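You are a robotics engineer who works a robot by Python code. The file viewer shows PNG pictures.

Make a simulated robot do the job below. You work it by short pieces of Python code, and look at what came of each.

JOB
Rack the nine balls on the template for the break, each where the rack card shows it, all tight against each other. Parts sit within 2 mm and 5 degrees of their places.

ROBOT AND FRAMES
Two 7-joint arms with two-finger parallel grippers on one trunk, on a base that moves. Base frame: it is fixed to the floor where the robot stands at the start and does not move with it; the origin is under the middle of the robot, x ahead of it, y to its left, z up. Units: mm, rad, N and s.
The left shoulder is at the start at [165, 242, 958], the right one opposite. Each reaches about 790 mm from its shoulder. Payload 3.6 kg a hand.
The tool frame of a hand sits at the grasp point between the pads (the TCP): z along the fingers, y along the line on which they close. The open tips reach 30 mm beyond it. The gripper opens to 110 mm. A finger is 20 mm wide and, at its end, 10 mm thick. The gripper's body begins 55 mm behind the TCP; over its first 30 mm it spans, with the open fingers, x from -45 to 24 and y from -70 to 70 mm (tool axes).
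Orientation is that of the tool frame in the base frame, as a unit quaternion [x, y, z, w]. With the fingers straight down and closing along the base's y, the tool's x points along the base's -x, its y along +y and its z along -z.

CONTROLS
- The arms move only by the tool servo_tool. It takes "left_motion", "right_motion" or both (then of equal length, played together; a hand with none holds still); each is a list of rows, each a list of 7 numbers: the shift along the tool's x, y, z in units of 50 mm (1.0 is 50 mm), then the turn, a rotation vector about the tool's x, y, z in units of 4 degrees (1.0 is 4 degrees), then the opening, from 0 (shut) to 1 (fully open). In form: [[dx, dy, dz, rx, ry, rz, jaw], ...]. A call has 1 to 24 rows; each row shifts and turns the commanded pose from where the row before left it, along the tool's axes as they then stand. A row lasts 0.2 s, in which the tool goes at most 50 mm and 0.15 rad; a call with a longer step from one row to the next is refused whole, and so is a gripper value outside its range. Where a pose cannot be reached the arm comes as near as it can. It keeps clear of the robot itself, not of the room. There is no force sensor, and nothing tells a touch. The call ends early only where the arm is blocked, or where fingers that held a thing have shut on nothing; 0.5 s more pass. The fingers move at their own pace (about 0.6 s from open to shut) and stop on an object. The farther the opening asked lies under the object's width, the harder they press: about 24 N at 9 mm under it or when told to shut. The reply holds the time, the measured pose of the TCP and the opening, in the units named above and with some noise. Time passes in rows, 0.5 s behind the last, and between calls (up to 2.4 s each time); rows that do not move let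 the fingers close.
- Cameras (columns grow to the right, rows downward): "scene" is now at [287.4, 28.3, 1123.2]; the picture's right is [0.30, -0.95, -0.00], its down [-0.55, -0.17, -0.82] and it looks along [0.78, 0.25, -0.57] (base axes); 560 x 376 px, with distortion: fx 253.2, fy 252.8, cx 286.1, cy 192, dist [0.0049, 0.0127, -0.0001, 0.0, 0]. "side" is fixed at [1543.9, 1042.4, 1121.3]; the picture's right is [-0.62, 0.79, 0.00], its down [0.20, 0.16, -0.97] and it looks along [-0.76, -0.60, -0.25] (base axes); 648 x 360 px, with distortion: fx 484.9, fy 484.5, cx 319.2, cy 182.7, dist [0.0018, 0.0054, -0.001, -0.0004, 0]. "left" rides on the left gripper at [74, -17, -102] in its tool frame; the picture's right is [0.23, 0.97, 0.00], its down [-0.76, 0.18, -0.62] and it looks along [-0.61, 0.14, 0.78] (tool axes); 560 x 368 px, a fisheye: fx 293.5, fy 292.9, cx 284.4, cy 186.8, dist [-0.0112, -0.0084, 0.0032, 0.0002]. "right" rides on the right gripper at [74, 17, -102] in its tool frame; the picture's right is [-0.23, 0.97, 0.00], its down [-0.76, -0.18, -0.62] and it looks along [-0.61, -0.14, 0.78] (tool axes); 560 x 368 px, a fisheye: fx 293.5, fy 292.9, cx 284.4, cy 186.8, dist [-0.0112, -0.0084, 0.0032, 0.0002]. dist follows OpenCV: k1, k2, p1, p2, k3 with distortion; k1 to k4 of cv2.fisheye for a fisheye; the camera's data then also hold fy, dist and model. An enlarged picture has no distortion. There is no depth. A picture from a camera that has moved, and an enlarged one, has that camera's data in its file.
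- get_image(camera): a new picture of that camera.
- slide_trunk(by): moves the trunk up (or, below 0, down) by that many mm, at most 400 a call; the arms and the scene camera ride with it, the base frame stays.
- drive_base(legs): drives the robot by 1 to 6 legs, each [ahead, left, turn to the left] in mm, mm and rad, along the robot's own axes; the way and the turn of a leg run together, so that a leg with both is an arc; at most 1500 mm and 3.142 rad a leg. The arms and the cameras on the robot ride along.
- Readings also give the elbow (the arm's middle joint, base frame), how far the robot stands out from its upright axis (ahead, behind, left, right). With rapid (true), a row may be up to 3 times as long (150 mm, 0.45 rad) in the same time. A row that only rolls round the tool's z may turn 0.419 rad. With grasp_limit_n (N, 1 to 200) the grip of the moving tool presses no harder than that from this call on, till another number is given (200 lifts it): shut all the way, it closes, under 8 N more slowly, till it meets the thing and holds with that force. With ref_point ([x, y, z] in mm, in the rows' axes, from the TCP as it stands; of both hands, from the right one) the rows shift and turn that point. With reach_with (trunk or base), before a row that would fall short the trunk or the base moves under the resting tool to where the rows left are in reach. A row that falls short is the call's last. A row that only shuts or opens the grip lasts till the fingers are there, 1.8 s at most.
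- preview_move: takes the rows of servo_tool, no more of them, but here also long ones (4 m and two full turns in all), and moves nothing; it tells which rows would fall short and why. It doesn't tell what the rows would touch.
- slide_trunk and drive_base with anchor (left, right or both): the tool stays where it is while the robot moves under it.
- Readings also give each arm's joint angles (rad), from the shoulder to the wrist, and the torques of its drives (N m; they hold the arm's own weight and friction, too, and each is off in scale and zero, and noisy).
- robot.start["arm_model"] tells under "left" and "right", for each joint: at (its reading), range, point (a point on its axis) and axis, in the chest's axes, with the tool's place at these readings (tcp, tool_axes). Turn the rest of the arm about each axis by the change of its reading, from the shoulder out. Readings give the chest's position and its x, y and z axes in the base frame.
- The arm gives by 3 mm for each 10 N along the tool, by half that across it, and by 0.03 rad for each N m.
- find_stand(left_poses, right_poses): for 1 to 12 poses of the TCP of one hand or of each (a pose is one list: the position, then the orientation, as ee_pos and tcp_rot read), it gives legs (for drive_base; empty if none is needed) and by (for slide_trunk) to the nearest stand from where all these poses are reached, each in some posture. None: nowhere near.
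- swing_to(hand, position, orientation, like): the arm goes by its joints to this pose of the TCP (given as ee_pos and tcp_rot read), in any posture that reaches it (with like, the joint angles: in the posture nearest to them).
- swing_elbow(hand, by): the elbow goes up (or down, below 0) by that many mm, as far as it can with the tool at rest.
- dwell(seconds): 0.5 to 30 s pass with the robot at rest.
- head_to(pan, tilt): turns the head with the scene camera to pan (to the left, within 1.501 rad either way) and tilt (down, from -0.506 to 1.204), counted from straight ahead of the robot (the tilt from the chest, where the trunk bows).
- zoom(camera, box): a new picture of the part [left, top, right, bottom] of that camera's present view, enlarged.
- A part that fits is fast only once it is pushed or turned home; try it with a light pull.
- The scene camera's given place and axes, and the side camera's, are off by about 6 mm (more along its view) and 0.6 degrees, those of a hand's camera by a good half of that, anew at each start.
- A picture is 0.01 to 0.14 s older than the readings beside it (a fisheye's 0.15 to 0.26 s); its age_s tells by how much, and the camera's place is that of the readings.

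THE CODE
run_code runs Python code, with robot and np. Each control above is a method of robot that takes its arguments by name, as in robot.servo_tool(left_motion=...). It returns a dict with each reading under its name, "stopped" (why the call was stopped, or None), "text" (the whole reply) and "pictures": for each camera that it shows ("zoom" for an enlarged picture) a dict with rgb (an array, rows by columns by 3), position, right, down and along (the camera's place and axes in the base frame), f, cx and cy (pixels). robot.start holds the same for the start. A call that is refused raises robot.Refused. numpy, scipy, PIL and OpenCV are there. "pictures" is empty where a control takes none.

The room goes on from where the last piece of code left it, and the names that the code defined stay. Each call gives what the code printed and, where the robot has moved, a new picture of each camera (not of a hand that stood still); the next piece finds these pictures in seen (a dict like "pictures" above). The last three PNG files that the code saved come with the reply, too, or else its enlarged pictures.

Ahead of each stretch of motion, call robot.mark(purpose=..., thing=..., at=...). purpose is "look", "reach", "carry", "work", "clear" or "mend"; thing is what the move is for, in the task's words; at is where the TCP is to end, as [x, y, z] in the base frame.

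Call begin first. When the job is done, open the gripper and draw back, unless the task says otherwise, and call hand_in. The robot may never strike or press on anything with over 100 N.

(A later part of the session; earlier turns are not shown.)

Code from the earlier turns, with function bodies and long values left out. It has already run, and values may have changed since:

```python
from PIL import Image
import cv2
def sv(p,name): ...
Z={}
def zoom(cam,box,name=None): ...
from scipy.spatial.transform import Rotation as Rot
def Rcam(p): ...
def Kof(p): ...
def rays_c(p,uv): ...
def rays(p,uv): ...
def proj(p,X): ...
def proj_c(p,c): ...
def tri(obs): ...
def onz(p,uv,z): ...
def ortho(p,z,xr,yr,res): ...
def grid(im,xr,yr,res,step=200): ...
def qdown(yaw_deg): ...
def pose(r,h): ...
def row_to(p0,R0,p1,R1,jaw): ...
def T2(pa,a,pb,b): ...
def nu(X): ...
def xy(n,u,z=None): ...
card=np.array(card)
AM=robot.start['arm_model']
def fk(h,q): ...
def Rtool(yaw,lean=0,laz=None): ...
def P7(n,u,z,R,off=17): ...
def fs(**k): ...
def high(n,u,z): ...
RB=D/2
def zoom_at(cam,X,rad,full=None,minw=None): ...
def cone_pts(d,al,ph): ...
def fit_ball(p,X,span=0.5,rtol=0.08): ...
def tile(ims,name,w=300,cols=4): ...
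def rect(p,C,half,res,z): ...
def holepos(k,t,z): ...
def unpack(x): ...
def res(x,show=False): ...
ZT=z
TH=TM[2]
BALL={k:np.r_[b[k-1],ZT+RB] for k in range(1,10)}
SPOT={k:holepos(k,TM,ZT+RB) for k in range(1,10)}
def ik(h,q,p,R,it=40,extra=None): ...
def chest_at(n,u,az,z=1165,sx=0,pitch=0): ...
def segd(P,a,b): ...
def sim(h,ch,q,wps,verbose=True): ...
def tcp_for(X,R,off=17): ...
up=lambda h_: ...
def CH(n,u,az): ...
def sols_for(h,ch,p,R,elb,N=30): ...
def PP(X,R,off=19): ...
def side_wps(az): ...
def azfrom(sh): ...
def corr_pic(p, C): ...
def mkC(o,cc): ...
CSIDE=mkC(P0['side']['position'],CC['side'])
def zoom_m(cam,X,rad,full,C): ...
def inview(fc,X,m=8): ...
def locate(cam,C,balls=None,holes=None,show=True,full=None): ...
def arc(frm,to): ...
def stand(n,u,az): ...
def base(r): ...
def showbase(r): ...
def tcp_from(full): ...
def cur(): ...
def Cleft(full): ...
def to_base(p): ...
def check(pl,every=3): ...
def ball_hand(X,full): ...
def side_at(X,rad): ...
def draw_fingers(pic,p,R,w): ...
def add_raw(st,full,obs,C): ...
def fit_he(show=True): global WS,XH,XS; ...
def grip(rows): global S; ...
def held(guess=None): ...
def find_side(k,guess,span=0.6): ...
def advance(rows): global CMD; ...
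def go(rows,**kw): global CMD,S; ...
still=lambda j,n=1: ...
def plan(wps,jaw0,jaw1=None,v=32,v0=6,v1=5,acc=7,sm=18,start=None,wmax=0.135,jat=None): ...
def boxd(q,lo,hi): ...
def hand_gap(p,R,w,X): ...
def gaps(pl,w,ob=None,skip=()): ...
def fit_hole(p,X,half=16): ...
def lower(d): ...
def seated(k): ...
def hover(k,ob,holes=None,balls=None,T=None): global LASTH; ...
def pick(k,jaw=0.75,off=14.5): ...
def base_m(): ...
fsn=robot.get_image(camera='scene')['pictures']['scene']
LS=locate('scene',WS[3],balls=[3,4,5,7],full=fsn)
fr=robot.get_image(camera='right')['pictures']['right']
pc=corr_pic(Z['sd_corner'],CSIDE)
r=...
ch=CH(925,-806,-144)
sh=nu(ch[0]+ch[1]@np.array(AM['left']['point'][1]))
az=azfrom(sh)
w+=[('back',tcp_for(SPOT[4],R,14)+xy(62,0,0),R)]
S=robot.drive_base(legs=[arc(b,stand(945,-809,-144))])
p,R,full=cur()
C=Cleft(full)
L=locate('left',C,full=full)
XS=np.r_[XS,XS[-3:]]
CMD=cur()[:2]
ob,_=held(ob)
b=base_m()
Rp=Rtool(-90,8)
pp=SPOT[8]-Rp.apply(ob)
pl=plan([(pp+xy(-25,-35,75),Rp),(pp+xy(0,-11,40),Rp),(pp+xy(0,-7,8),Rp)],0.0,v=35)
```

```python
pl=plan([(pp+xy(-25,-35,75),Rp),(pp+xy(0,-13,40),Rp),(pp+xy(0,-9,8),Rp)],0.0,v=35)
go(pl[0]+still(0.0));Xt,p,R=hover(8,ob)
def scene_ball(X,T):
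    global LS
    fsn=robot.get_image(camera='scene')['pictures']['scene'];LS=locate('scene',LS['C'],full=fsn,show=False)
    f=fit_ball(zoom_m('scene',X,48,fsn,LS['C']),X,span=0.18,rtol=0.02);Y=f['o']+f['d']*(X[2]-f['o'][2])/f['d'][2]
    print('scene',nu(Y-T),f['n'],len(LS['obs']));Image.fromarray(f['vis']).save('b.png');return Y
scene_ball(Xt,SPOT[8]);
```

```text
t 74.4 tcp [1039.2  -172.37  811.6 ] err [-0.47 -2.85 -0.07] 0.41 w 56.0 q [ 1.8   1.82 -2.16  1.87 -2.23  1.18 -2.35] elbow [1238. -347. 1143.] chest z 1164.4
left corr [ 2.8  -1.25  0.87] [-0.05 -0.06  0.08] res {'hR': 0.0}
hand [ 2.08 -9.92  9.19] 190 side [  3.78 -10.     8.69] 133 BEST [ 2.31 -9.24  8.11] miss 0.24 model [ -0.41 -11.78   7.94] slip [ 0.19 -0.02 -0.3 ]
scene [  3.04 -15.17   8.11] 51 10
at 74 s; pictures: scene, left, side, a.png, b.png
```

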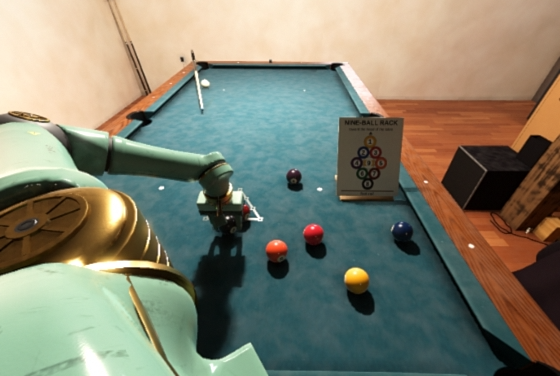

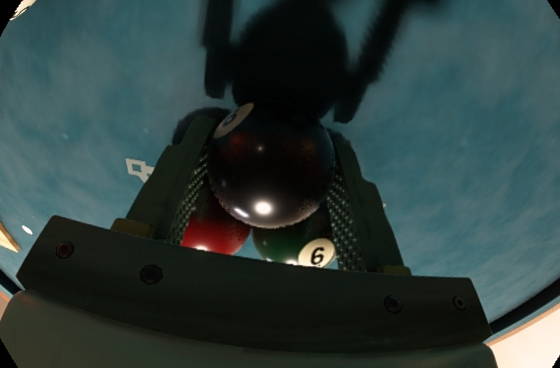

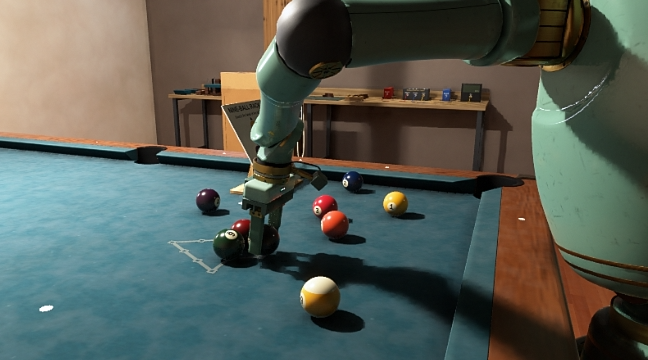

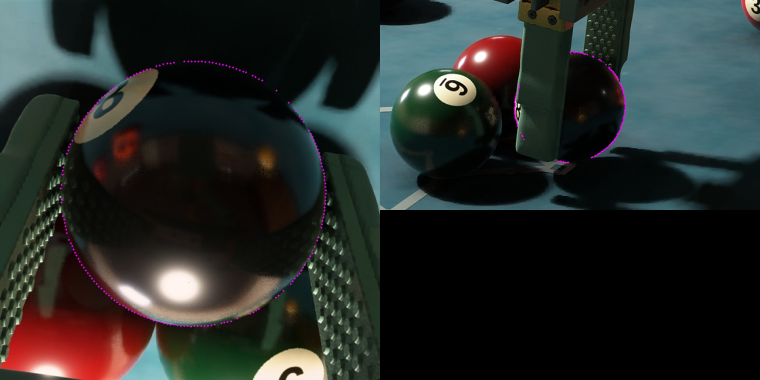

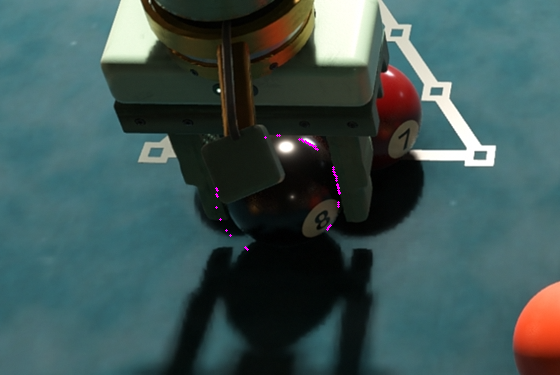

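```python
lower(xy(-2.3,7.8,-8.0));Xt,p,R=hover(8,ob)
def overlay(Xt,p,R,ob,name='b.png'):
    global LS
    fsn=robot.get_image(camera='scene')['pictures']['scene'];LS=locate('scene',LS['C'],full=fsn,show=False)
    q=zoom_m('scene',Xt,60,fsn,LS['C']);q['rgb']=np.clip(255*(q['rgb']/255.)**0.6,0,255).astype(np.uint8);im=draw_fingers(q,Xt-R.apply(ob),R,S['left_gripper_width']+2)
    c=(Xt-q['position'])@Rcam(q);uv=proj_c(q,cone_pts(c/np.linalg.norm(c),np.full(40,np.arcsin(RB/np.linalg.norm(c))),np.linspace(0,6.28,40)))
    for u_ in uv: cv2.circle(im,(int(round(u_[0])),int(round(u_[1]))),1,(0,255,255),-1)
    Image.fromarray(im).save(name)
overlay(Xt,p,R,ob);seated(6);seated(8);
```

```text
t 76.1 tcp [1036.92 -162.7   803.69] err [-0.45 -0.98  0.03] 0.45 w 56.0 q [ 1.74  1.78 -2.14  1.82 -2.18  1.11 -2.33] elbow [1228. -335. 1145.] chest z 1164.5
left corr [ 2.19 -0.64  0.24] [-0.02 -0.04  0.06] res {'hR': 0.0}
hand [-0.64 -1.09  0.69] 217 side [ 3.69 -2.35  1.95] 107 BEST [-0.45 -0.55  0.25] miss 0.34 model [-2.7  -2.13  0.03] slip [ 0.19 -0.02 -0.39]
ball 6 off [ 0.22 -0.21] 188
ball 8 off [-0.64  0.08] 112
at 76 s; pictures: scene, left, side, a.png, b.png
```

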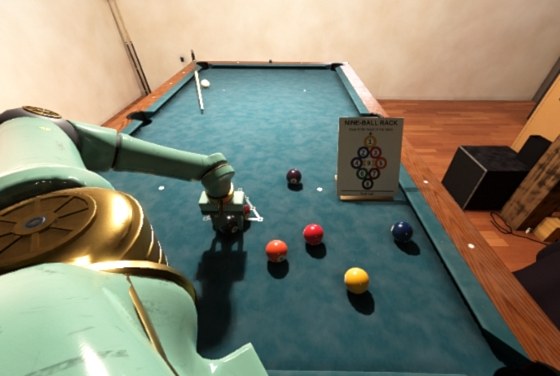

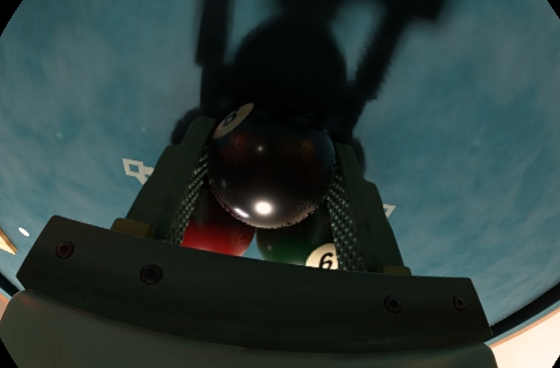

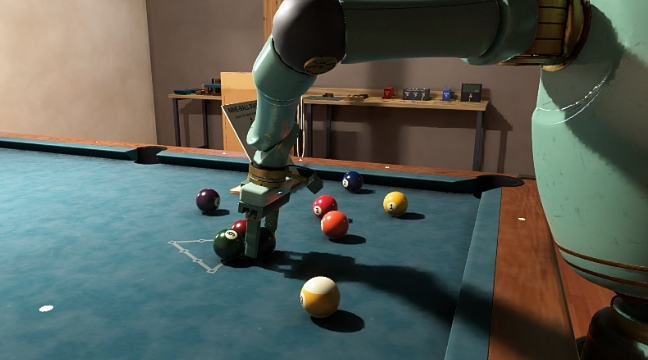

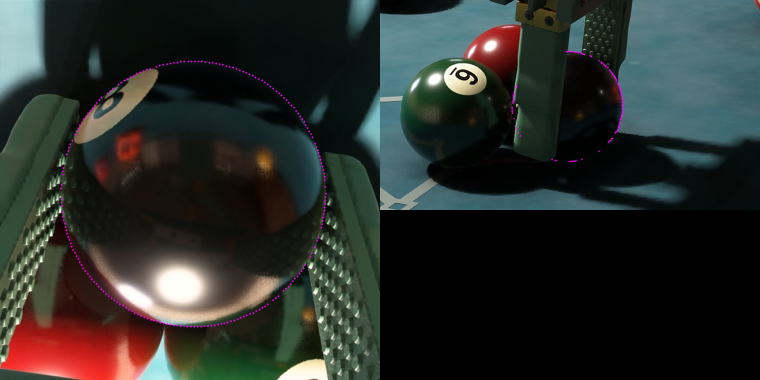

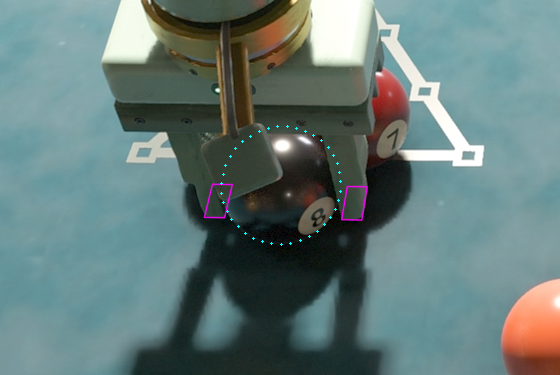

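```python
robot.mark(purpose='clear',thing='8 ball',at=to_base(CMD[0]+up(60)))
go(still(0.62));BALL[8]=seated(8)
Rg=Rtool(-70,0);pg=tcp_for(BALL[9],Rg,14)
pl=plan([(CMD[0]+xy(0,-22,66),CMD[1]),(pg+xy(-20,20,78),Rg),(pg+up(55),Rg)],0.66,0.75,v=42,acc=10,v0=8);check(pl,4);gaps(pl,68)
check(plan([(pg+up(55),Rg),(pg,Rg)],0.7),50)
```

```text
t 76.7 tcp [1036.19 -162.89  803.97] err [-1.18 -1.17  0.3 ] 0.39 w 68.3 q [ 1.74  1.78 -2.14  1.82 -2.18  1.11 -2.32] elbow [1228. -335. 1145.] chest z 1164.4
ball 8 off [ 0.16 -0.01] 98
0 [1037. -164.  811.] [ 1.74  1.79 -2.11  1.83 -2.18  1.15 -2.35] err 0 elb [1234. -343. 1147.] card 707 425 365 cam 415
4 [1085. -231.  874.] [ 1.7   2.12 -1.9   2.13 -2.25  1.43 -2.42] err 0 elb [1294. -423. 1157.] card 747 514 448 cam 501
8 [1183. -326.  869.] [ 1.64  2.53 -1.95  2.25 -2.19  1.4  -2.5 ] err 0 elb [1330. -547. 1175.] card 747 632 578 cam 609
10 [1194. -337.  858.] [ 1.63  2.57 -2.    2.25 -2.2   1.34 -2.51] err 0 elb [1330. -558. 1176.] card 747 642 591 cam 620
11 every row is in reach
gaps (hand, held ball) {9: (23.2, 99.0), 6: (11.0, 99.0), 7: (11.5, 99.0), 8: (3.3, 99.0)}
0 [1041. -166.  805.] [ 1.74  1.79 -2.13  1.82 -2.17  1.12 -2.34] err 0 elb [1234. -344. 1146.] card 707 427 368 cam 416
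12 [1194. -337.  803.] [ 1.65  2.46 -2.2   2.15 -2.24  1.14 -2.37] err 0 elb [1328. -528. 1164.] card 747 625 586 cam 606
13 every row is in reach
at 77 s; pictures: scene, left, side, 589_zoom.png
```

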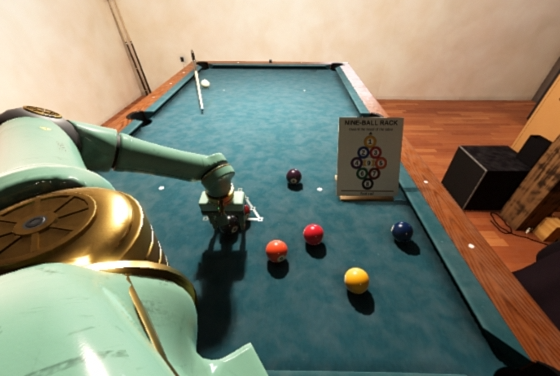

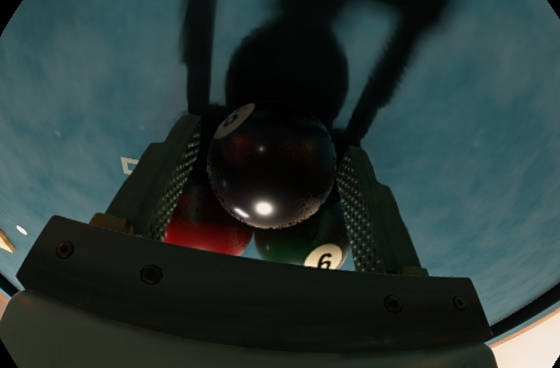

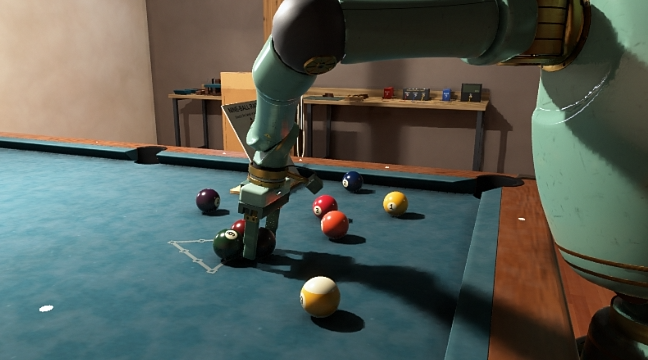

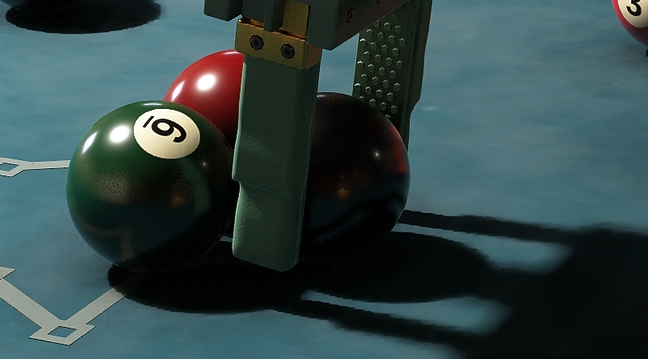

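```python
Rg=Rtool(-78,10,85);pg=tcp_for(BALL[9],Rg,14)
pl=plan([(CMD[0]+xy(0,-22,68),CMD[1]),(pg+xy(-20,30,78),Rg),(pg-Rg.apply([0,0,55]),Rg)],0.66,0.75,v=42,acc=10,v0=8);check(pl,20);gaps(pl,68)
robot.mark(purpose='reach',thing='9 ball',at=to_base(pg))
go(pl[0]+still(0.75))
for k in (6,7,8): seated(k);BALL[k]=SPOT[k].copy()
ob=pick(9)
Rp=Rtool(-90,7);pp=SPOT[9]-Rp.apply(ob)
MB=xy(-2.2,-1.5,0)   # model bias seen at the rack
pl=plan([(CMD[0]+xy(0,10,72),CMD[1]),(pp+xy(25,-95,84),Rp),(pp+MB+xy(0,14,78),Rp),(pp+MB+xy(0,12,35),Rp),(pp+MB+xy(0,8,8),Rp)],0.0,v=35);check(pl,4);gaps(pl,57,ob)
```

```text
0 [1037. -164.  811.] [ 1.74  1.79 -2.11  1.83 -2.18  1.15 -2.35] err 0 elb [1234. -343. 1147.] card 707 425 365 cam 415
10 [1193. -325.  857.] [ 1.61  2.41 -1.97  2.11 -2.08  1.49 -2.74] err 0 elb [1325. -510. 1178.] card 747 613 584 cam 612
11 every row is in reach
gaps (hand, held ball) {9: (23.2, 99.0), 6: (11.0, 99.0), 7: (11.5, 99.0), 8: (3.3, 99.0)}
t 79.4 tcp [1192.8  -326.17  855.78] err [ 0.14 -1.11 -1.36] 0.24 w 82.1 q [ 1.45  2.38 -1.96  2.12 -1.96  1.31 -2.67] elbow [1316. -496. 1208.] chest z 1164.1
ball 6 off [ 0.28 -0.2 ] 200
ball 7 off [-0.28  0.2 ] 107
ball 8 off [0.03 0.04] 176
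ball in tool [ 1.28 -2.07 68.74] 225 vs map [-2.3  -0.77  0.37]
t 82.1 tcp [1191.53 -334.36  803.04] err [ 0.34  0.9  -0.79] 0.14 w 56.1 q [ 1.48  2.27 -2.15  2.06 -1.98  1.11 -2.54] elbow [1312. -469. 1195.] chest z 1164.9
held: n 215 in tool [-0.54 -0.32 13.55] at [1191.5  -336.13  789.59]
0 [1191. -334.  809.] [ 1.47  2.28 -2.12  2.06 -1.97  1.13 -2.55] err 0 elb [1313. -469. 1197.] card 748 603 582 cam 603
4 [1173. -301.  877.] [ 1.37  2.32 -1.83  2.12 -1.91  1.3  -2.63] err 0 elb [1309. -474. 1225.] card 748 596 558 cam 595
8 [1095. -197.  884.] [ 1.41  2.03 -1.68  1.97 -2.01  1.31 -2.55] err 0 elb [1276. -395. 1196.] card 746 501 443 cam 495
12 [1045.  -79.  882.] [ 1.43  1.7  -1.6   1.51 -1.98  1.35 -2.74] err 0 elb [1209. -321. 1164.] card 683 406 354 cam 396
16 [1037.  -55.  815.] [ 1.34  1.53 -1.71  1.28 -1.81  1.12 -2.74] err 0 elb [1169. -296. 1142.] card 632 372 334 cam 360
17 [1037.  -56.  811.] [ 1.33  1.52 -1.72  1.27 -1.8   1.11 -2.73] err 0 elb [1168. -295. 1141.] card 630 371 333 cam 359
18 every row is in reach
gaps (hand, held ball) {6: (16.9, 7.3), 7: (17.0, 5.3)}
at 82 s; pictures: scene, left, side, a.png
```

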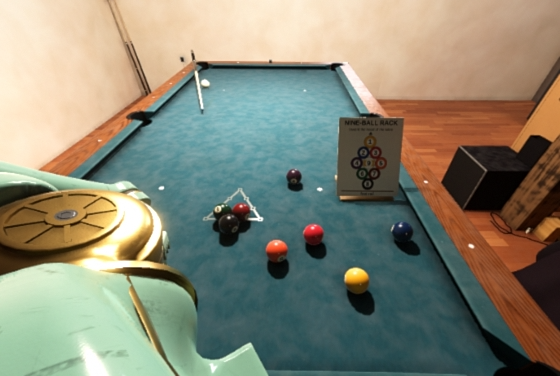

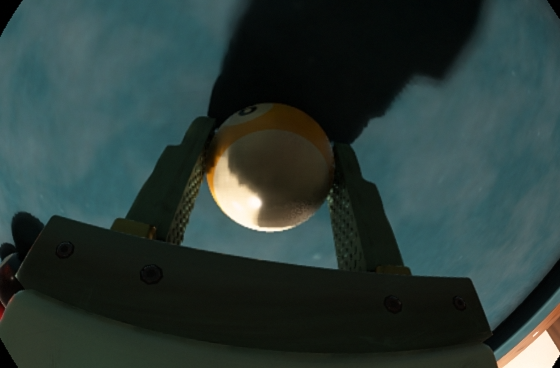

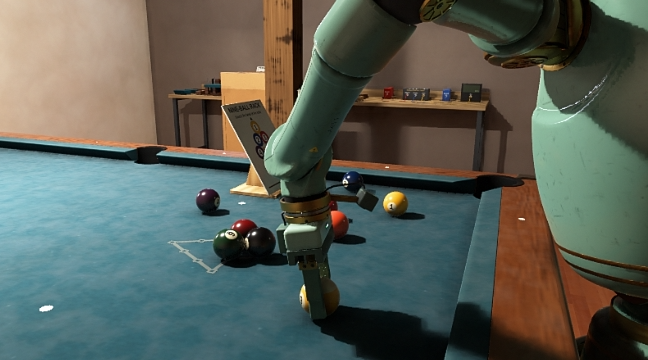

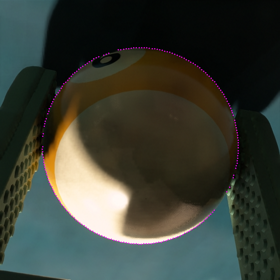

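```python
pl=plan([(CMD[0]+xy(0,10,72),CMD[1]),(pp+xy(25,-95,84),Rp),(pp+MB+xy(0,17,78),Rp),(pp+MB+xy(0,14,35),Rp),(pp+MB+xy(0,9,8),Rp)],0.0,v=35)
robot.mark(purpose='carry',thing='9 ball',at=to_base(pp))
go(pl[0]+still(0.0,2));Xt,p,R=hover(9,ob)
```

```text
t 86.2 tcp [1038.16  -56.2   811.13] err [ 0.69 -1.27  0.56] 0.18 w 56.1 q [ 1.31  1.53 -1.7   1.28 -1.81  1.1  -2.73] elbow [1167. -298. 1143.] chest z 1166.2
left corr [ 2.1  -1.88  0.1 ] [0.18 0.09 0.09] res {4: 0.03, 6: 0.04, 7: 0.02, 'h5': 0.05, 'hL': 0.06}
hand [0.05 8.33 8.25] 203 side [2.92 6.61 8.55] 99 BEST [0.16 8.55 7.73] miss 0.45 model [-1.48  6.22  8.56] slip [-0.05 -0.03  0.1 ]
at 86 s; pictures: scene, left, side, a.png
```

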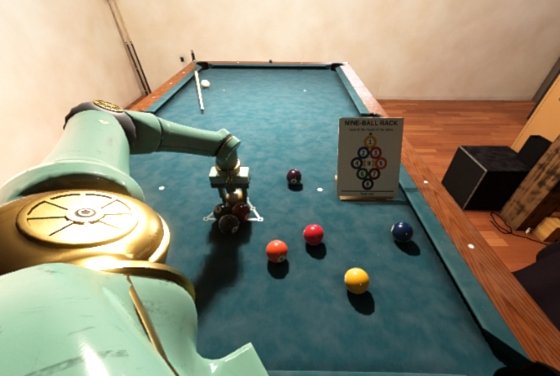

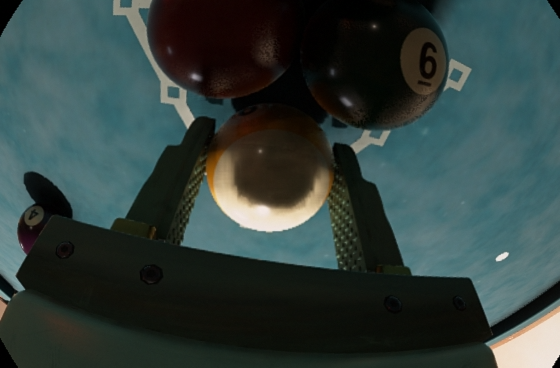

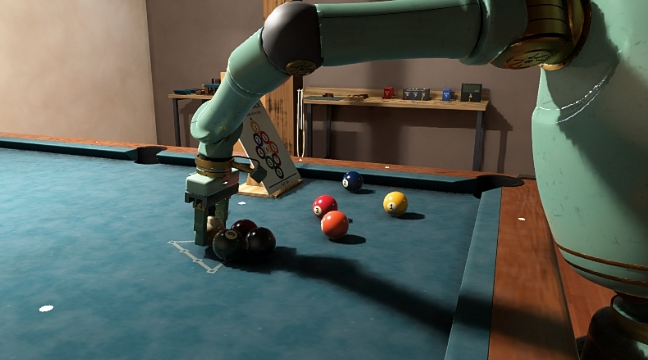

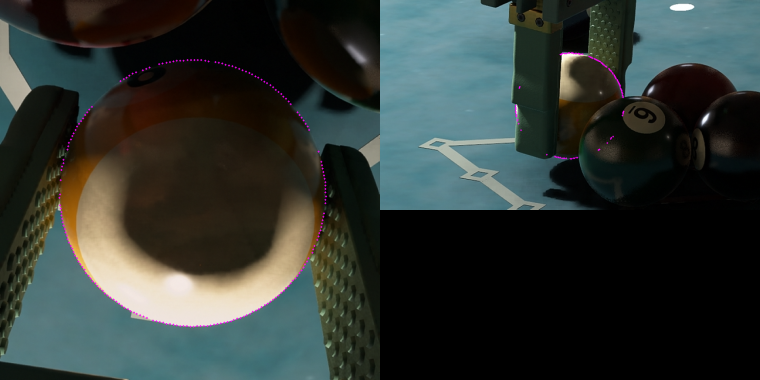

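```python
lower(xy(0,-8.8,-7.8));Xt,p,R=hover(9,ob);seated(6);
```

```text
t 87.3 tcp [1037.85  -65.58  802.36] err [ 0.37 -1.85 -0.41] 0.16 w 56.1 q [ 1.29  1.54 -1.71  1.32 -1.81  1.07 -2.68] elbow [1172. -298. 1145.] chest z 1166.2
left corr [ 2.93 -2.73  1.09] [ 0.17 -0.02  0.06] res {6: 0.13, 7: 0.08, 'h1': 0.05, 'hR': 0.05}
hand [0.41 0.05 0.55] 152 side [ 2.85 -1.54  1.13] 78 BEST [0.47 0.12 0.3 ] miss 0.30 model [-1.79 -3.16 -0.21] slip [-0.03 -0.03  0.09]
ball 6 off [ 0.34 -0.14] 209
at 87 s; pictures: scene, left, side, a.png
```

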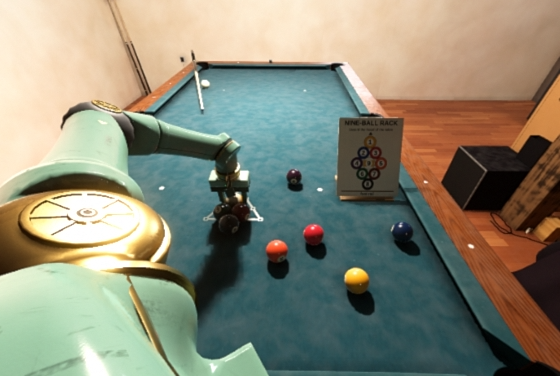

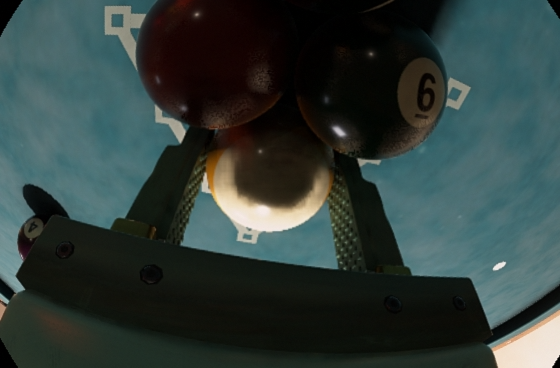

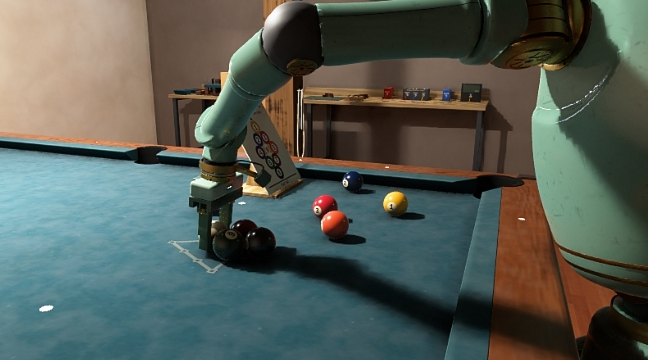

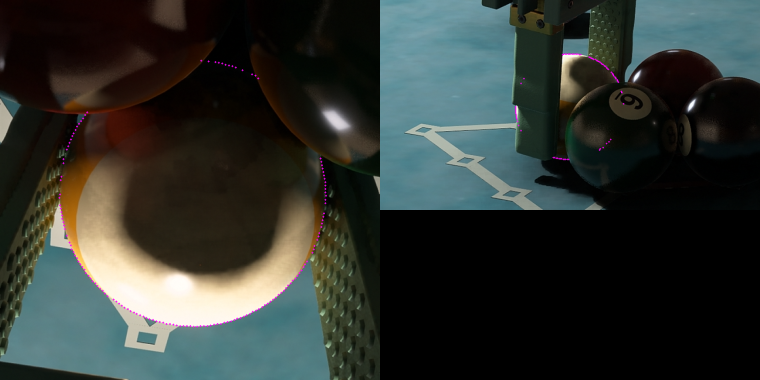

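```python
robot.mark(purpose='clear',thing='9 ball',at=to_base(CMD[0]+up(60)))
go([[0,0,0.2/50,0,0,0,0.48],[0,0,0,0,0,0,0.55],[0,0,0,0,0,0,0.63]])
Xt,p,R=hover(9,ob);BALL[9]=np.r_[Xt[:2],ZT+RB]
```

```text
t 88.3 tcp [1037.09  -63.88  802.66] err [-0.39 -0.18  0.09] 0.22 w 69.0 q [ 1.29  1.53 -1.7   1.31 -1.81  1.07 -2.69] elbow [1170. -292. 1142.] chest z 1166.2
left corr [ 2.3  -0.91 -0.15] [ 0.19 -0.05  0.06] res {6: 0.06, 7: 0.05, 'h1': 0.03, 'hR': 0.03}
hand [-0.15  0.34  0.11] 162 side [ 2.23 -1.04  0.99] 76 BEST [-0.09  0.42  0.02] miss 0.04 model [-2.56 -1.49  0.09] slip [-0.65  0.19 -0.34]
at 88 s; pictures: scene, left, side, a.png
```

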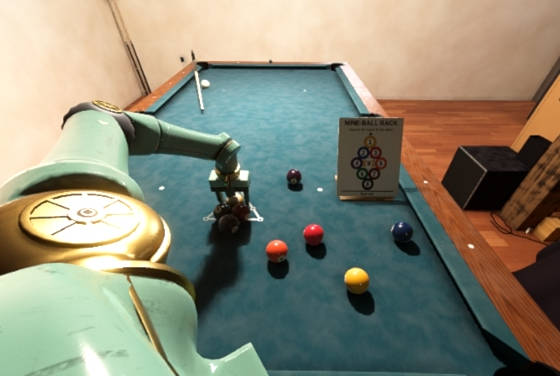

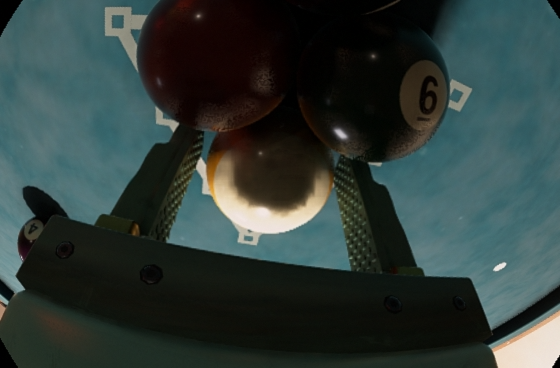

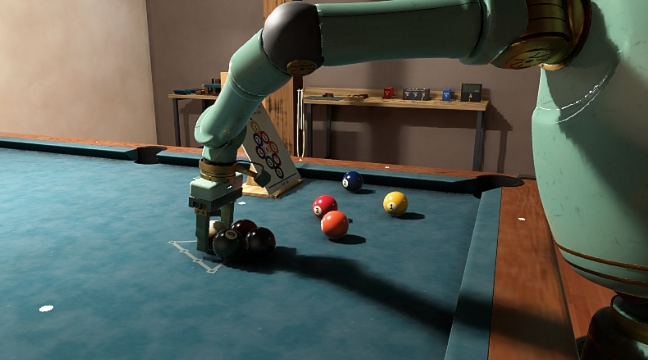

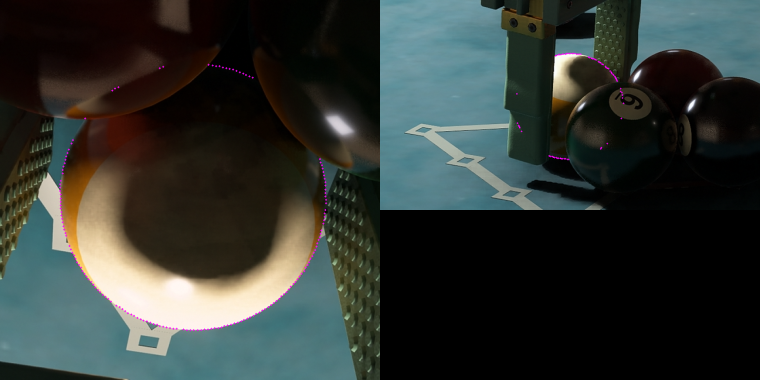

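```python
def adir(a,r,z=0): return xy(r*np.cos(np.radians(a)),-r*np.sin(np.radians(a)),z)
Rg=Rtool(-35,0);pg=tcp_for(BALL[5],Rg,14)
pl=plan([(CMD[0]+xy(0,5,76),CMD[1]),(pg+xy(15,25,80),Rg),(pg-Rg.apply([0,0,55]),Rg)],0.66,0.75,v=42,acc=10,v0=8);check(pl,20);gaps(pl,69)
robot.mark(purpose='reach',thing='5 ball',at=to_base(pg))
go(pl[0]+still(0.75))
for k in (9,): seated(k)
ob=pick(5)
Rp=Rtool(30,0);pp=SPOT[5]-Rp.apply(ob)
pl=plan([(CMD[0]+xy(0,12,55),CMD[1]),(pp+MB+adir(210,40,52),Rp),(pp+MB+adir(210,9,8),Rp)],0.0,v=35);check(pl,4);gaps(pl,57,ob)
```

```text
0 [1037.  -63.  810.] [ 1.3   1.54 -1.69  1.32 -1.82  1.09 -2.7 ] err 0 elb [1173. -297. 1144.] card 636 374 334 cam 362
13 [ 896. -255.  858.] [ 1.39  1.52 -1.62  2.07 -2.21  1.47 -1.07] err 0 elb [1165. -292. 1147.] card 628 397 320 cam 351
14 every row is in reach
gaps (hand, held ball) {5: (23.5, 99.0), 6: (8.0, 99.0), 7: (8.6, 99.0), 9: (4.1, 99.0)}
t 91.4 tcp [ 897.5  -255.15  857.91] err [ 1.85 -0.55 -0.27] 0.27 w 82.1 q [ 1.28  1.53 -1.51  2.08 -2.22  1.48 -1.07] elbow [1164. -295. 1150.] chest z 1166.2
ball 9 off [-0.09  0.45] 142
ball in tool [ 5.4   1.54 72.21] 227 vs map [-3.54 -4.36 -3.21]
t 93.8 tcp [ 891.72 -260.36  800.67] err [-0.39 -1.4   0.19] 0.21 w 56.2 q [ 1.18  1.44 -1.56  2.   -2.26  1.32 -0.97] elbow [1147. -287. 1126.] chest z 1166.3
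held: n 224 in tool [-3.86 -0.33 10.52] at [ 894.72 -257.89  790.15]
0 [ 892. -258.  806.] [ 1.19  1.44 -1.55  1.99 -2.25  1.33 -0.99] err 0 elb [1148. -286. 1128.] card 606 375 311 cam 329
4 [ 900. -212.  855.] [ 1.28  1.5  -1.48  1.91 -2.15  1.47 -1.03] err 0 elb [1161. -291. 1144.] card 623 366 291 cam 305
8 [ 922. -121.  853.] [ 1.29  1.44 -1.45  1.53 -2.05  1.48 -0.87] err 0 elb [1143. -283. 1136.] card 603 315 254 cam 219
12 [952. -47. 835.] [ 1.27  1.3  -1.43  1.09 -1.96  1.47 -0.76] err 0 elb [1108. -272. 1118.] card 565 290 251 cam 199
15 [969. -56. 808.] [ 1.18  1.33 -1.43  1.1  -1.89  1.36 -0.73] err 0 elb [1117. -276. 1113.] card 572 301 265 cam 213
16 every row is in reach
gaps (hand, held ball) {7: (25.0, 8.5), 9: (24.7, 10.5)}
at 94 s; pictures: scene, left, side, a.png
```

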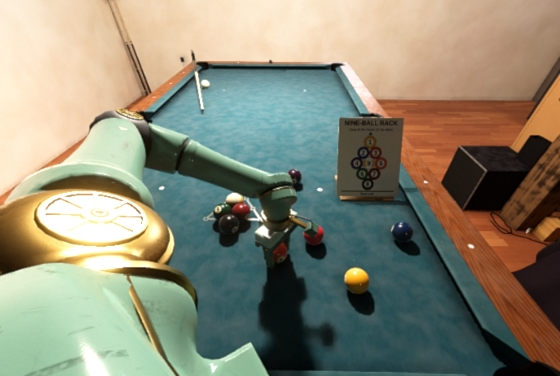

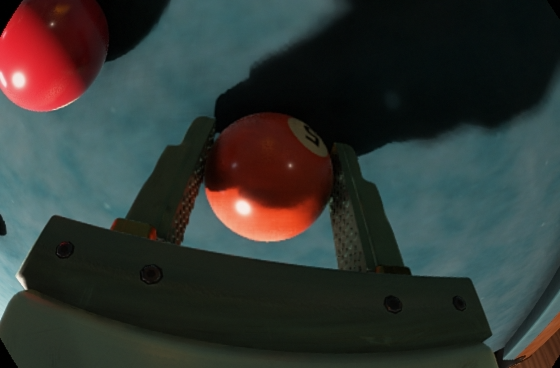

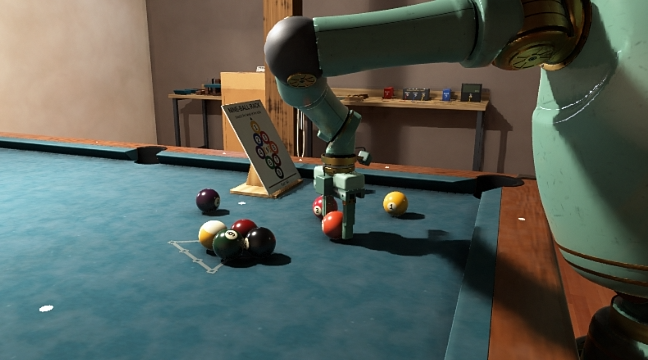

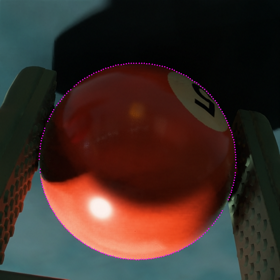

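```python
robot.mark(purpose='carry',thing='5 ball',at=to_base(pp))
go(pl[0]+still(0.0,2));Xt,p,R=hover(5,ob);scene_ball(Xt,SPOT[5]);
```

```text
t 97.5 tcp [968.75 -56.59 807.66] err [ 0.08 -1.   -0.04] 0.17 w 56.2 q [ 1.14  1.33 -1.37  1.11 -1.92  1.38 -0.73] elbow [1118. -276. 1113.] chest z 1166.2
left corr [ 1.66 -1.1   0.86] [-0.12  0.11  0.08] res {'h1': 0.01, 'h3': 0.01, 'h2': 0.02}
hand [-8.93  3.57  8.6 ] 233 side [ 1.66 -2.3  10.75] 117 BEST [-8.07  3.24  7.42] miss 0.75 model [-9.91  1.97  7.96] slip [-0.02 -0.   -0.  ]
scene [-9.37  3.71  7.42] 102 11
at 98 s; pictures: scene, left, side, a.png, b.png
```

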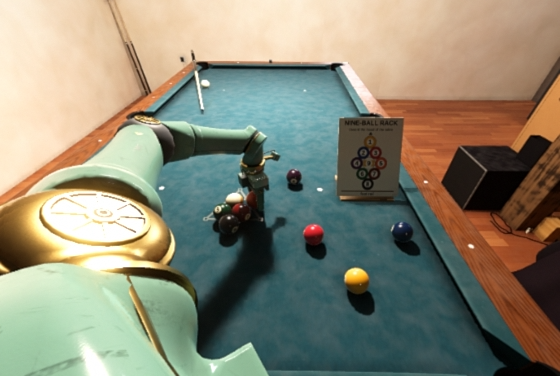

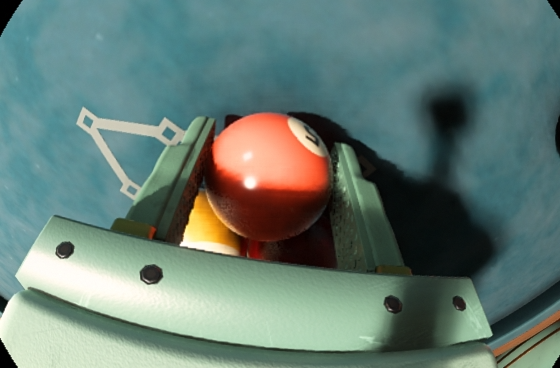

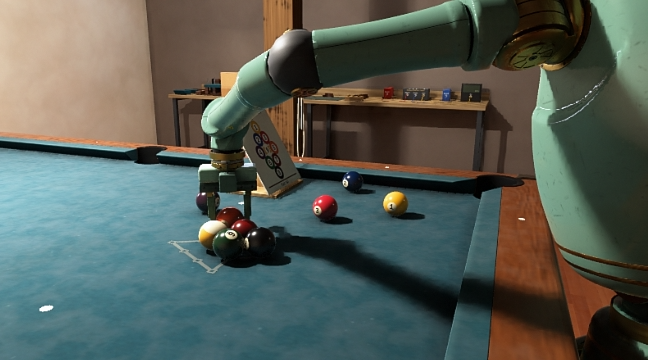

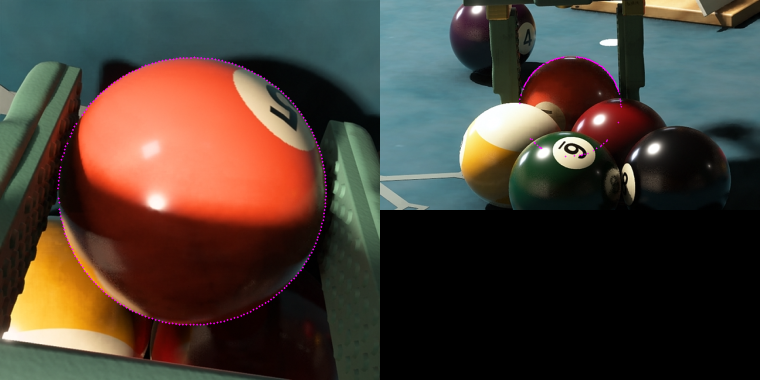

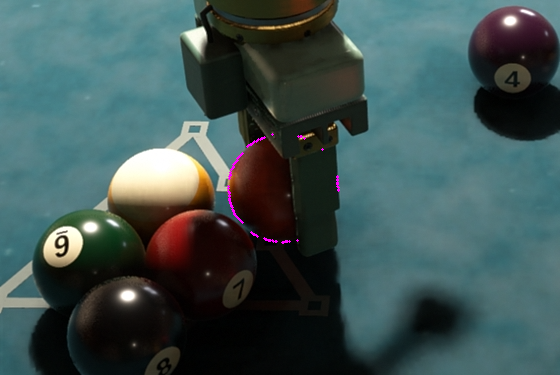

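```python
lower(xy(7.8,-3.1,-8.0));Xt,p,R=hover(5,ob);scene_ball(Xt,SPOT[5]);seated(9);
```

```text
t 98.6 tcp [977.23 -59.93 800.74] err [ 0.76 -1.24  1.04] 0.11 w 56.2 q [ 1.1   1.35 -1.37  1.13 -1.89  1.34 -0.72] elbow [1121. -282. 1113.] chest z 1166.3
left corr [ 2.31  0.   -0.31] [-0.1   0.23  0.1 ] res {'h1': 0.01, 'h3': 0.01, 'hR': 0.0, 'h2': 0.02}
hand [ 0.3  -0.73  0.45] 231 side [-25.98  15.42  -9.71] 100 BEST [-0.28 -0.45  0.82] miss 0.27 model [-1.41 -1.34  1.04] slip [-0.02 -0.01 -0.01]
scene [-0.77 -1.19  0.82] 85 9
ball 9 off [1.13 0.56] 142
at 99 s; pictures: scene, left, side, a.png, b.png
```

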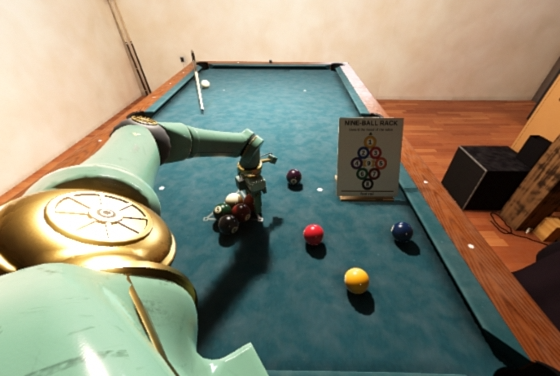

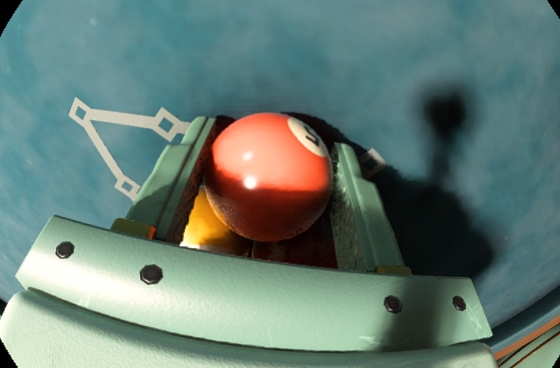

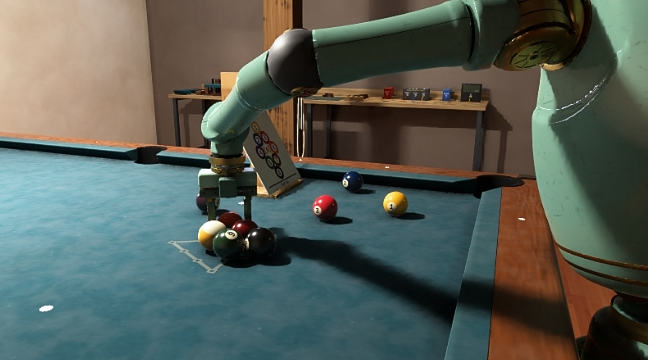

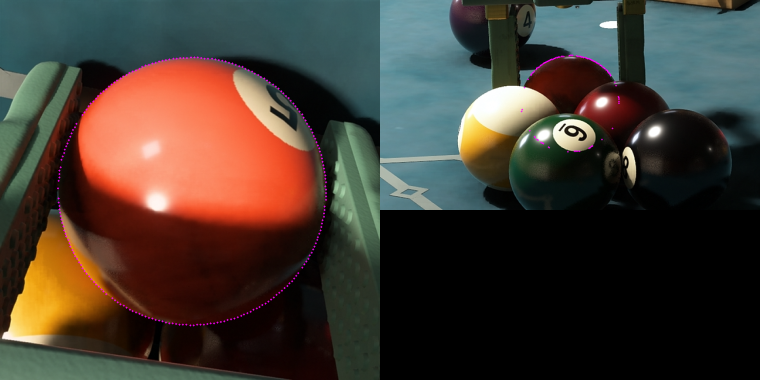

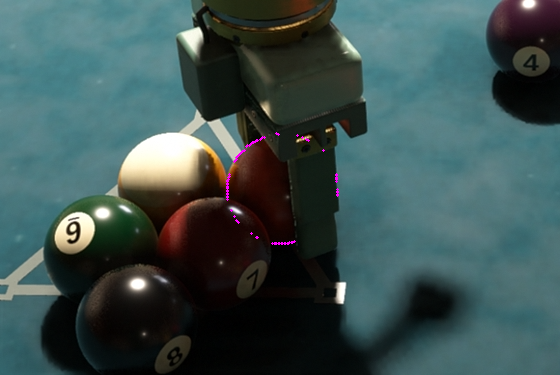

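```python
def release(name,dz=0.2):
    robot.mark(purpose='clear',thing=name,at=to_base(CMD[0]+up(60)))
    go([list(CMD[1].inv().apply([0,0,-dz])/50)+[0,0,0,0.48],[0,0,0,0,0,0,0.55],[0,0,0,0,0,0,0.63]])
def survey(ks,name='b.png'):
    global LS
    fsn=robot.get_image(camera='scene')['pictures']['scene'];LS=locate('scene',LS['C'],balls=[k for k in BALL if k!=9],full=fsn,show=False);vs=[];out={}
    for k in ks:
        X,f=find_side(k,BALL[k],0.15);g=fit_ball(zoom_m('scene',BALL[k],48,fsn,LS['C']),BALL[k],span=0.15,rtol=0.015);Y=g['o']+g['d']*(ZT+RB-g['o'][2])/g['d'][2]
        print(k,'side',nu(X-SPOT[k])[:2],f['n'],'scene',nu(Y-SPOT[k])[:2],g['n']);out[k]=X if f['n']>g['n'] else Y
    sv(zoom_m('scene',SPOT[9],130,fsn,LS['C']),name);return out
release('5 ball',0.5);BALL[5]=SPOT[5].copy()
Rg=Rtool(-60,4,-120);pg=tcp_for(BALL[3],Rg,14)
pl=plan([(CMD[0]+adir(210,25,68),CMD[1]),(pg+xy(25,20,78),Rg),(pg-Rg.apply([0,0,55]),Rg)],0.66,0.75,v=42,acc=10,v0=8);check(pl,20);gaps(pl,69)
robot.mark(purpose='reach',thing='3 ball',at=to_base(pg))
go(pl[0]+still(0.75,2))
o=survey([5,6,7,8,9]);BALL[9]=o[9]
ob=pick(3)
Rp=Rtool(-88,12);pp=SPOT[3]-Rp.apply(ob)
pl=plan([(CMD[0]+xy(5,10,62),CMD[1]),(pp+xy(-90,0,80),Rp),(pp+MB+xy(-10,22,66),Rp),(pp+MB+xy(0,14,30),Rp),(pp+MB+xy(0,9,8),Rp)],0.0,v=35);check(pl,4);gaps(pl,57,ob)
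```

```text
t 99.8 tcp [976.83 -58.87 800.  ] err [ 0.36 -0.18  0.79] 0.31 w 69.0 q [ 1.1   1.34 -1.37  1.12 -1.89  1.34 -0.72] elbow [1124. -279. 1111.] chest z 1166.2
0 [974. -57. 807.] [ 1.12  1.34 -1.37  1.12 -1.9   1.37 -0.73] err 0 elb [1123. -278. 1111.] card 577 306 271 cam 219
17 [ 797. -200.  858.] [ 1.35  1.21 -1.45  1.74 -2.27  1.56 -1.58] err 0 elb [1080. -265. 1115.] card 540 327 228 cam 315
18 every row is in reach
gaps (hand, held ball) {3: (23.5, 99.0), 7: (16.3, 99.0), 9: (15.6, 99.0), 5: (4.4, 99.0)}
t 103.9 tcp [ 796.78 -199.36  857.46] err [ 0.02  0.71 -0.56] 0.3 w 83.0 q [ 1.36  1.22 -1.48  1.75 -2.27  1.55 -1.57] elbow [1082. -263. 1121.] chest z 1167.8
5 side [-1.77  1.13] 104 scene [-0.04 -0.04] 161
6 side [ 0.36 -0.16] 203 scene [-0.08  0.06] 155
7 side [-1.12  0.67] 115 scene [-0.09  0.06] 161
8 side [ 0.18 -0.18] 182 scene [ 0.14 -0.25] 178
9 side [1.11 0.6 ] 145 scene [1.22 1.04] 162
ball in tool [ 0.51 -0.66 68.79] 211 vs map [-0.82 -0.12  0.23]
t 106.3 tcp [ 793.32 -197.24  803.22] err [-0.71 -0.35 -0.66] 0.2 w 56.2 q [ 1.3   1.15 -1.54  1.64 -2.24  1.39 -1.52] elbow [1064. -264. 1101.] chest z 1165.6
held: n 211 in tool [ 1.39 -0.33 12.94] at [ 791.9  -197.48  790.28]
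0 [ 795. -196.  810.] [ 1.31  1.16 -1.54  1.64 -2.23  1.4  -1.54] err 0 elb [1066. -266. 1102.] card 526 300 209 cam 287
4 [ 824. -151.  869.] [ 1.45  1.27 -1.54  1.62 -2.21  1.54 -1.83] err 0 elb [1091. -266. 1129.] card 554 305 207 cam 289
8 [903. -38. 880.] [ 1.48  1.31 -1.56  1.27 -2.14  1.44 -2.5 ] err 0 elb [1103. -269. 1136.] card 566 280 209 cam 261
12 [1004.    3.  845.] [ 1.35  1.38 -1.57  1.05 -1.91  1.22 -2.8 ] err 0 elb [1128. -278. 1130.] card 587 330 295 cam 311
15 [1009.   -5.  810.] [ 1.26  1.36 -1.59  1.03 -1.84  1.1  -2.75] err 0 elb [1125. -278. 1120.] card 581 330 299 cam 311
16 every row is in reach
gaps (hand, held ball) {9: (17.1, 7.8), 5: (20.3, 6.2)}
at 106 s; pictures: scene, left, side, b.png, a.png
```

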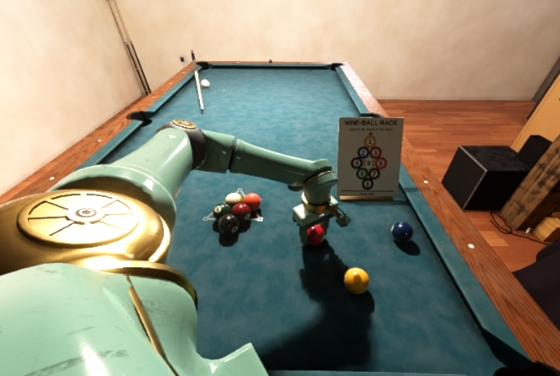

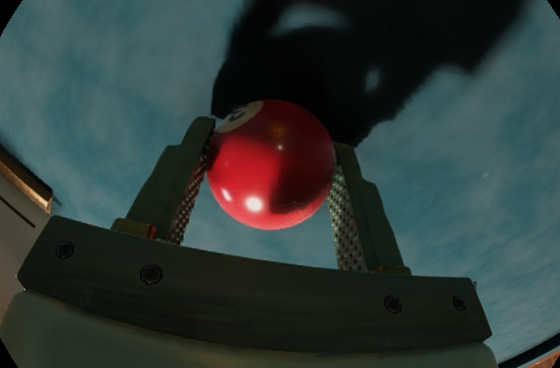

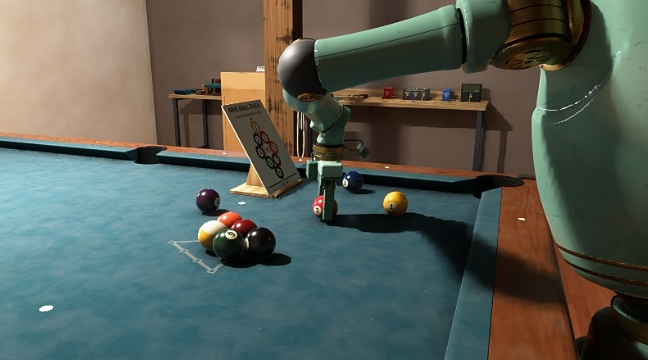

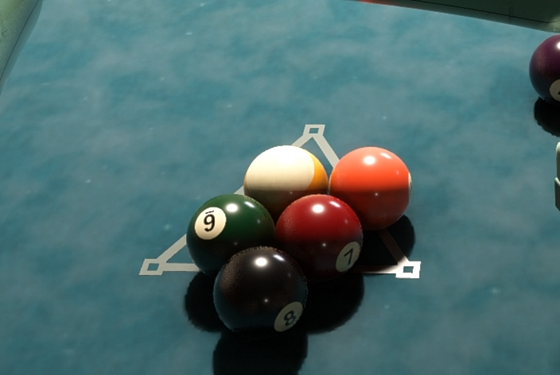

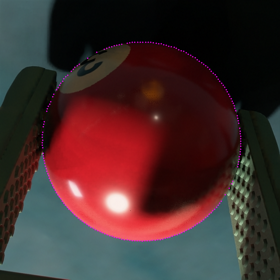

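```python
BALL[9]=SPOT[9]+xy(1.12,0.65,0)
robot.mark(purpose='carry',thing='3 ball',at=to_base(pp))
go(pl[0]+still(0.0,2));Xt,p,R=hover(3,ob)
```

```text
t 110.0 tcp [1008.93   -5.66  808.94] err [ 0.08 -1.09 -1.19] 0.19 w 56.2 q [ 1.22  1.37 -1.53  1.05 -1.86  1.1  -2.74] elbow [1128. -280. 1123.] chest z 1165.6
left corr [ 2.35 -1.17  0.46] [-0.1  -0.24  0.01] res {4: 0.01, 9: 0.06, 5: 0.08}
hand [0.13 8.49 7.51] 198 side [4.26 5.75 7.64] 75 BEST [0.3  8.79 6.69] miss 0.99 model [-2.09  6.39  6.8 ] slip [-0.03 -0.03  0.08]
at 110 s; pictures: scene, left, side, a.png
```

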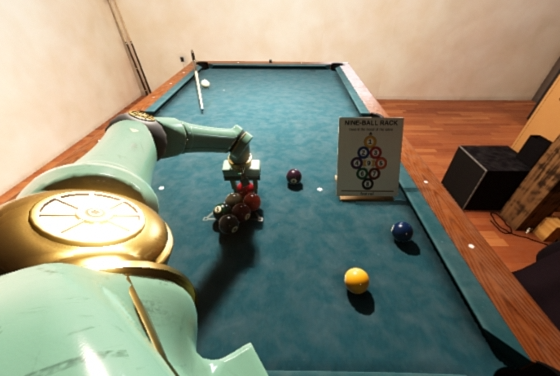

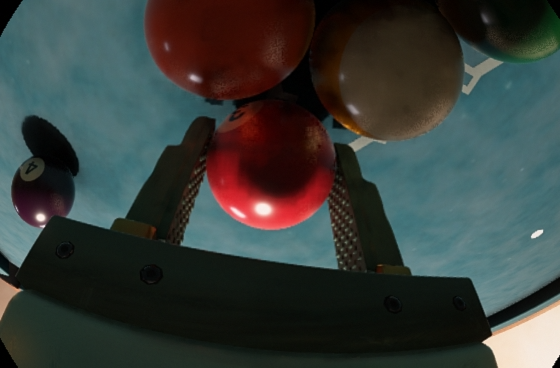

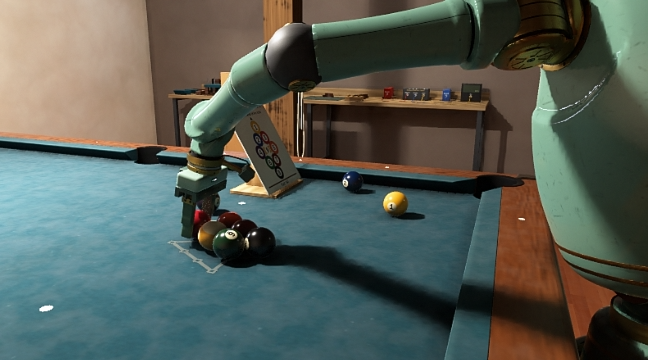

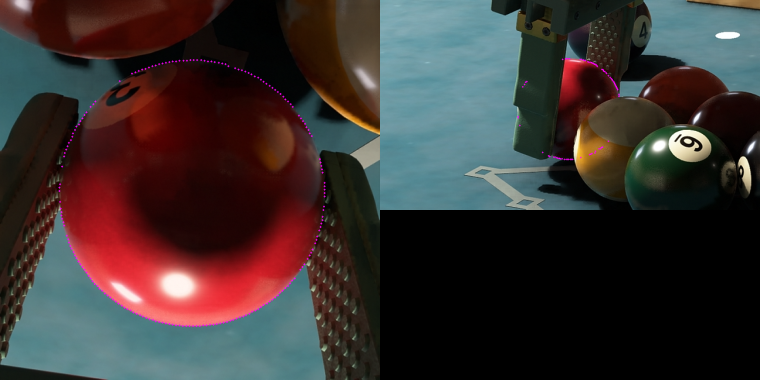

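```python
lower(xy(-0.7,-7.6,-7.3));Xt,p,R=hover(3,ob);seated(9);
```

```text
t 111.1 tcp [1008.48  -13.8   802.58] err [ 0.33 -1.64 -0.25] 0.09 w 56.2 q [ 1.2   1.38 -1.54  1.09 -1.87  1.08 -2.7 ] elbow [1128. -282. 1121.] chest z 1165.6
left corr [ 2.28 -1.67  0.25] [ 0.09 -0.05  0.07] res {4: 0.03, 6: 0.09, 9: 0.07, 5: 0.16}
hand [-0.63  0.42  0.56] 145 side [ 8.47 -5.29  3.66] 64 BEST [-0.39  0.75  0.17] miss 0.05 model [-2.55 -1.73  0.45] slip [-0.02 -0.03  0.05]
ball 9 off [1.14 0.68] 170
at 111 s; pictures: scene, left, side, a.png
```

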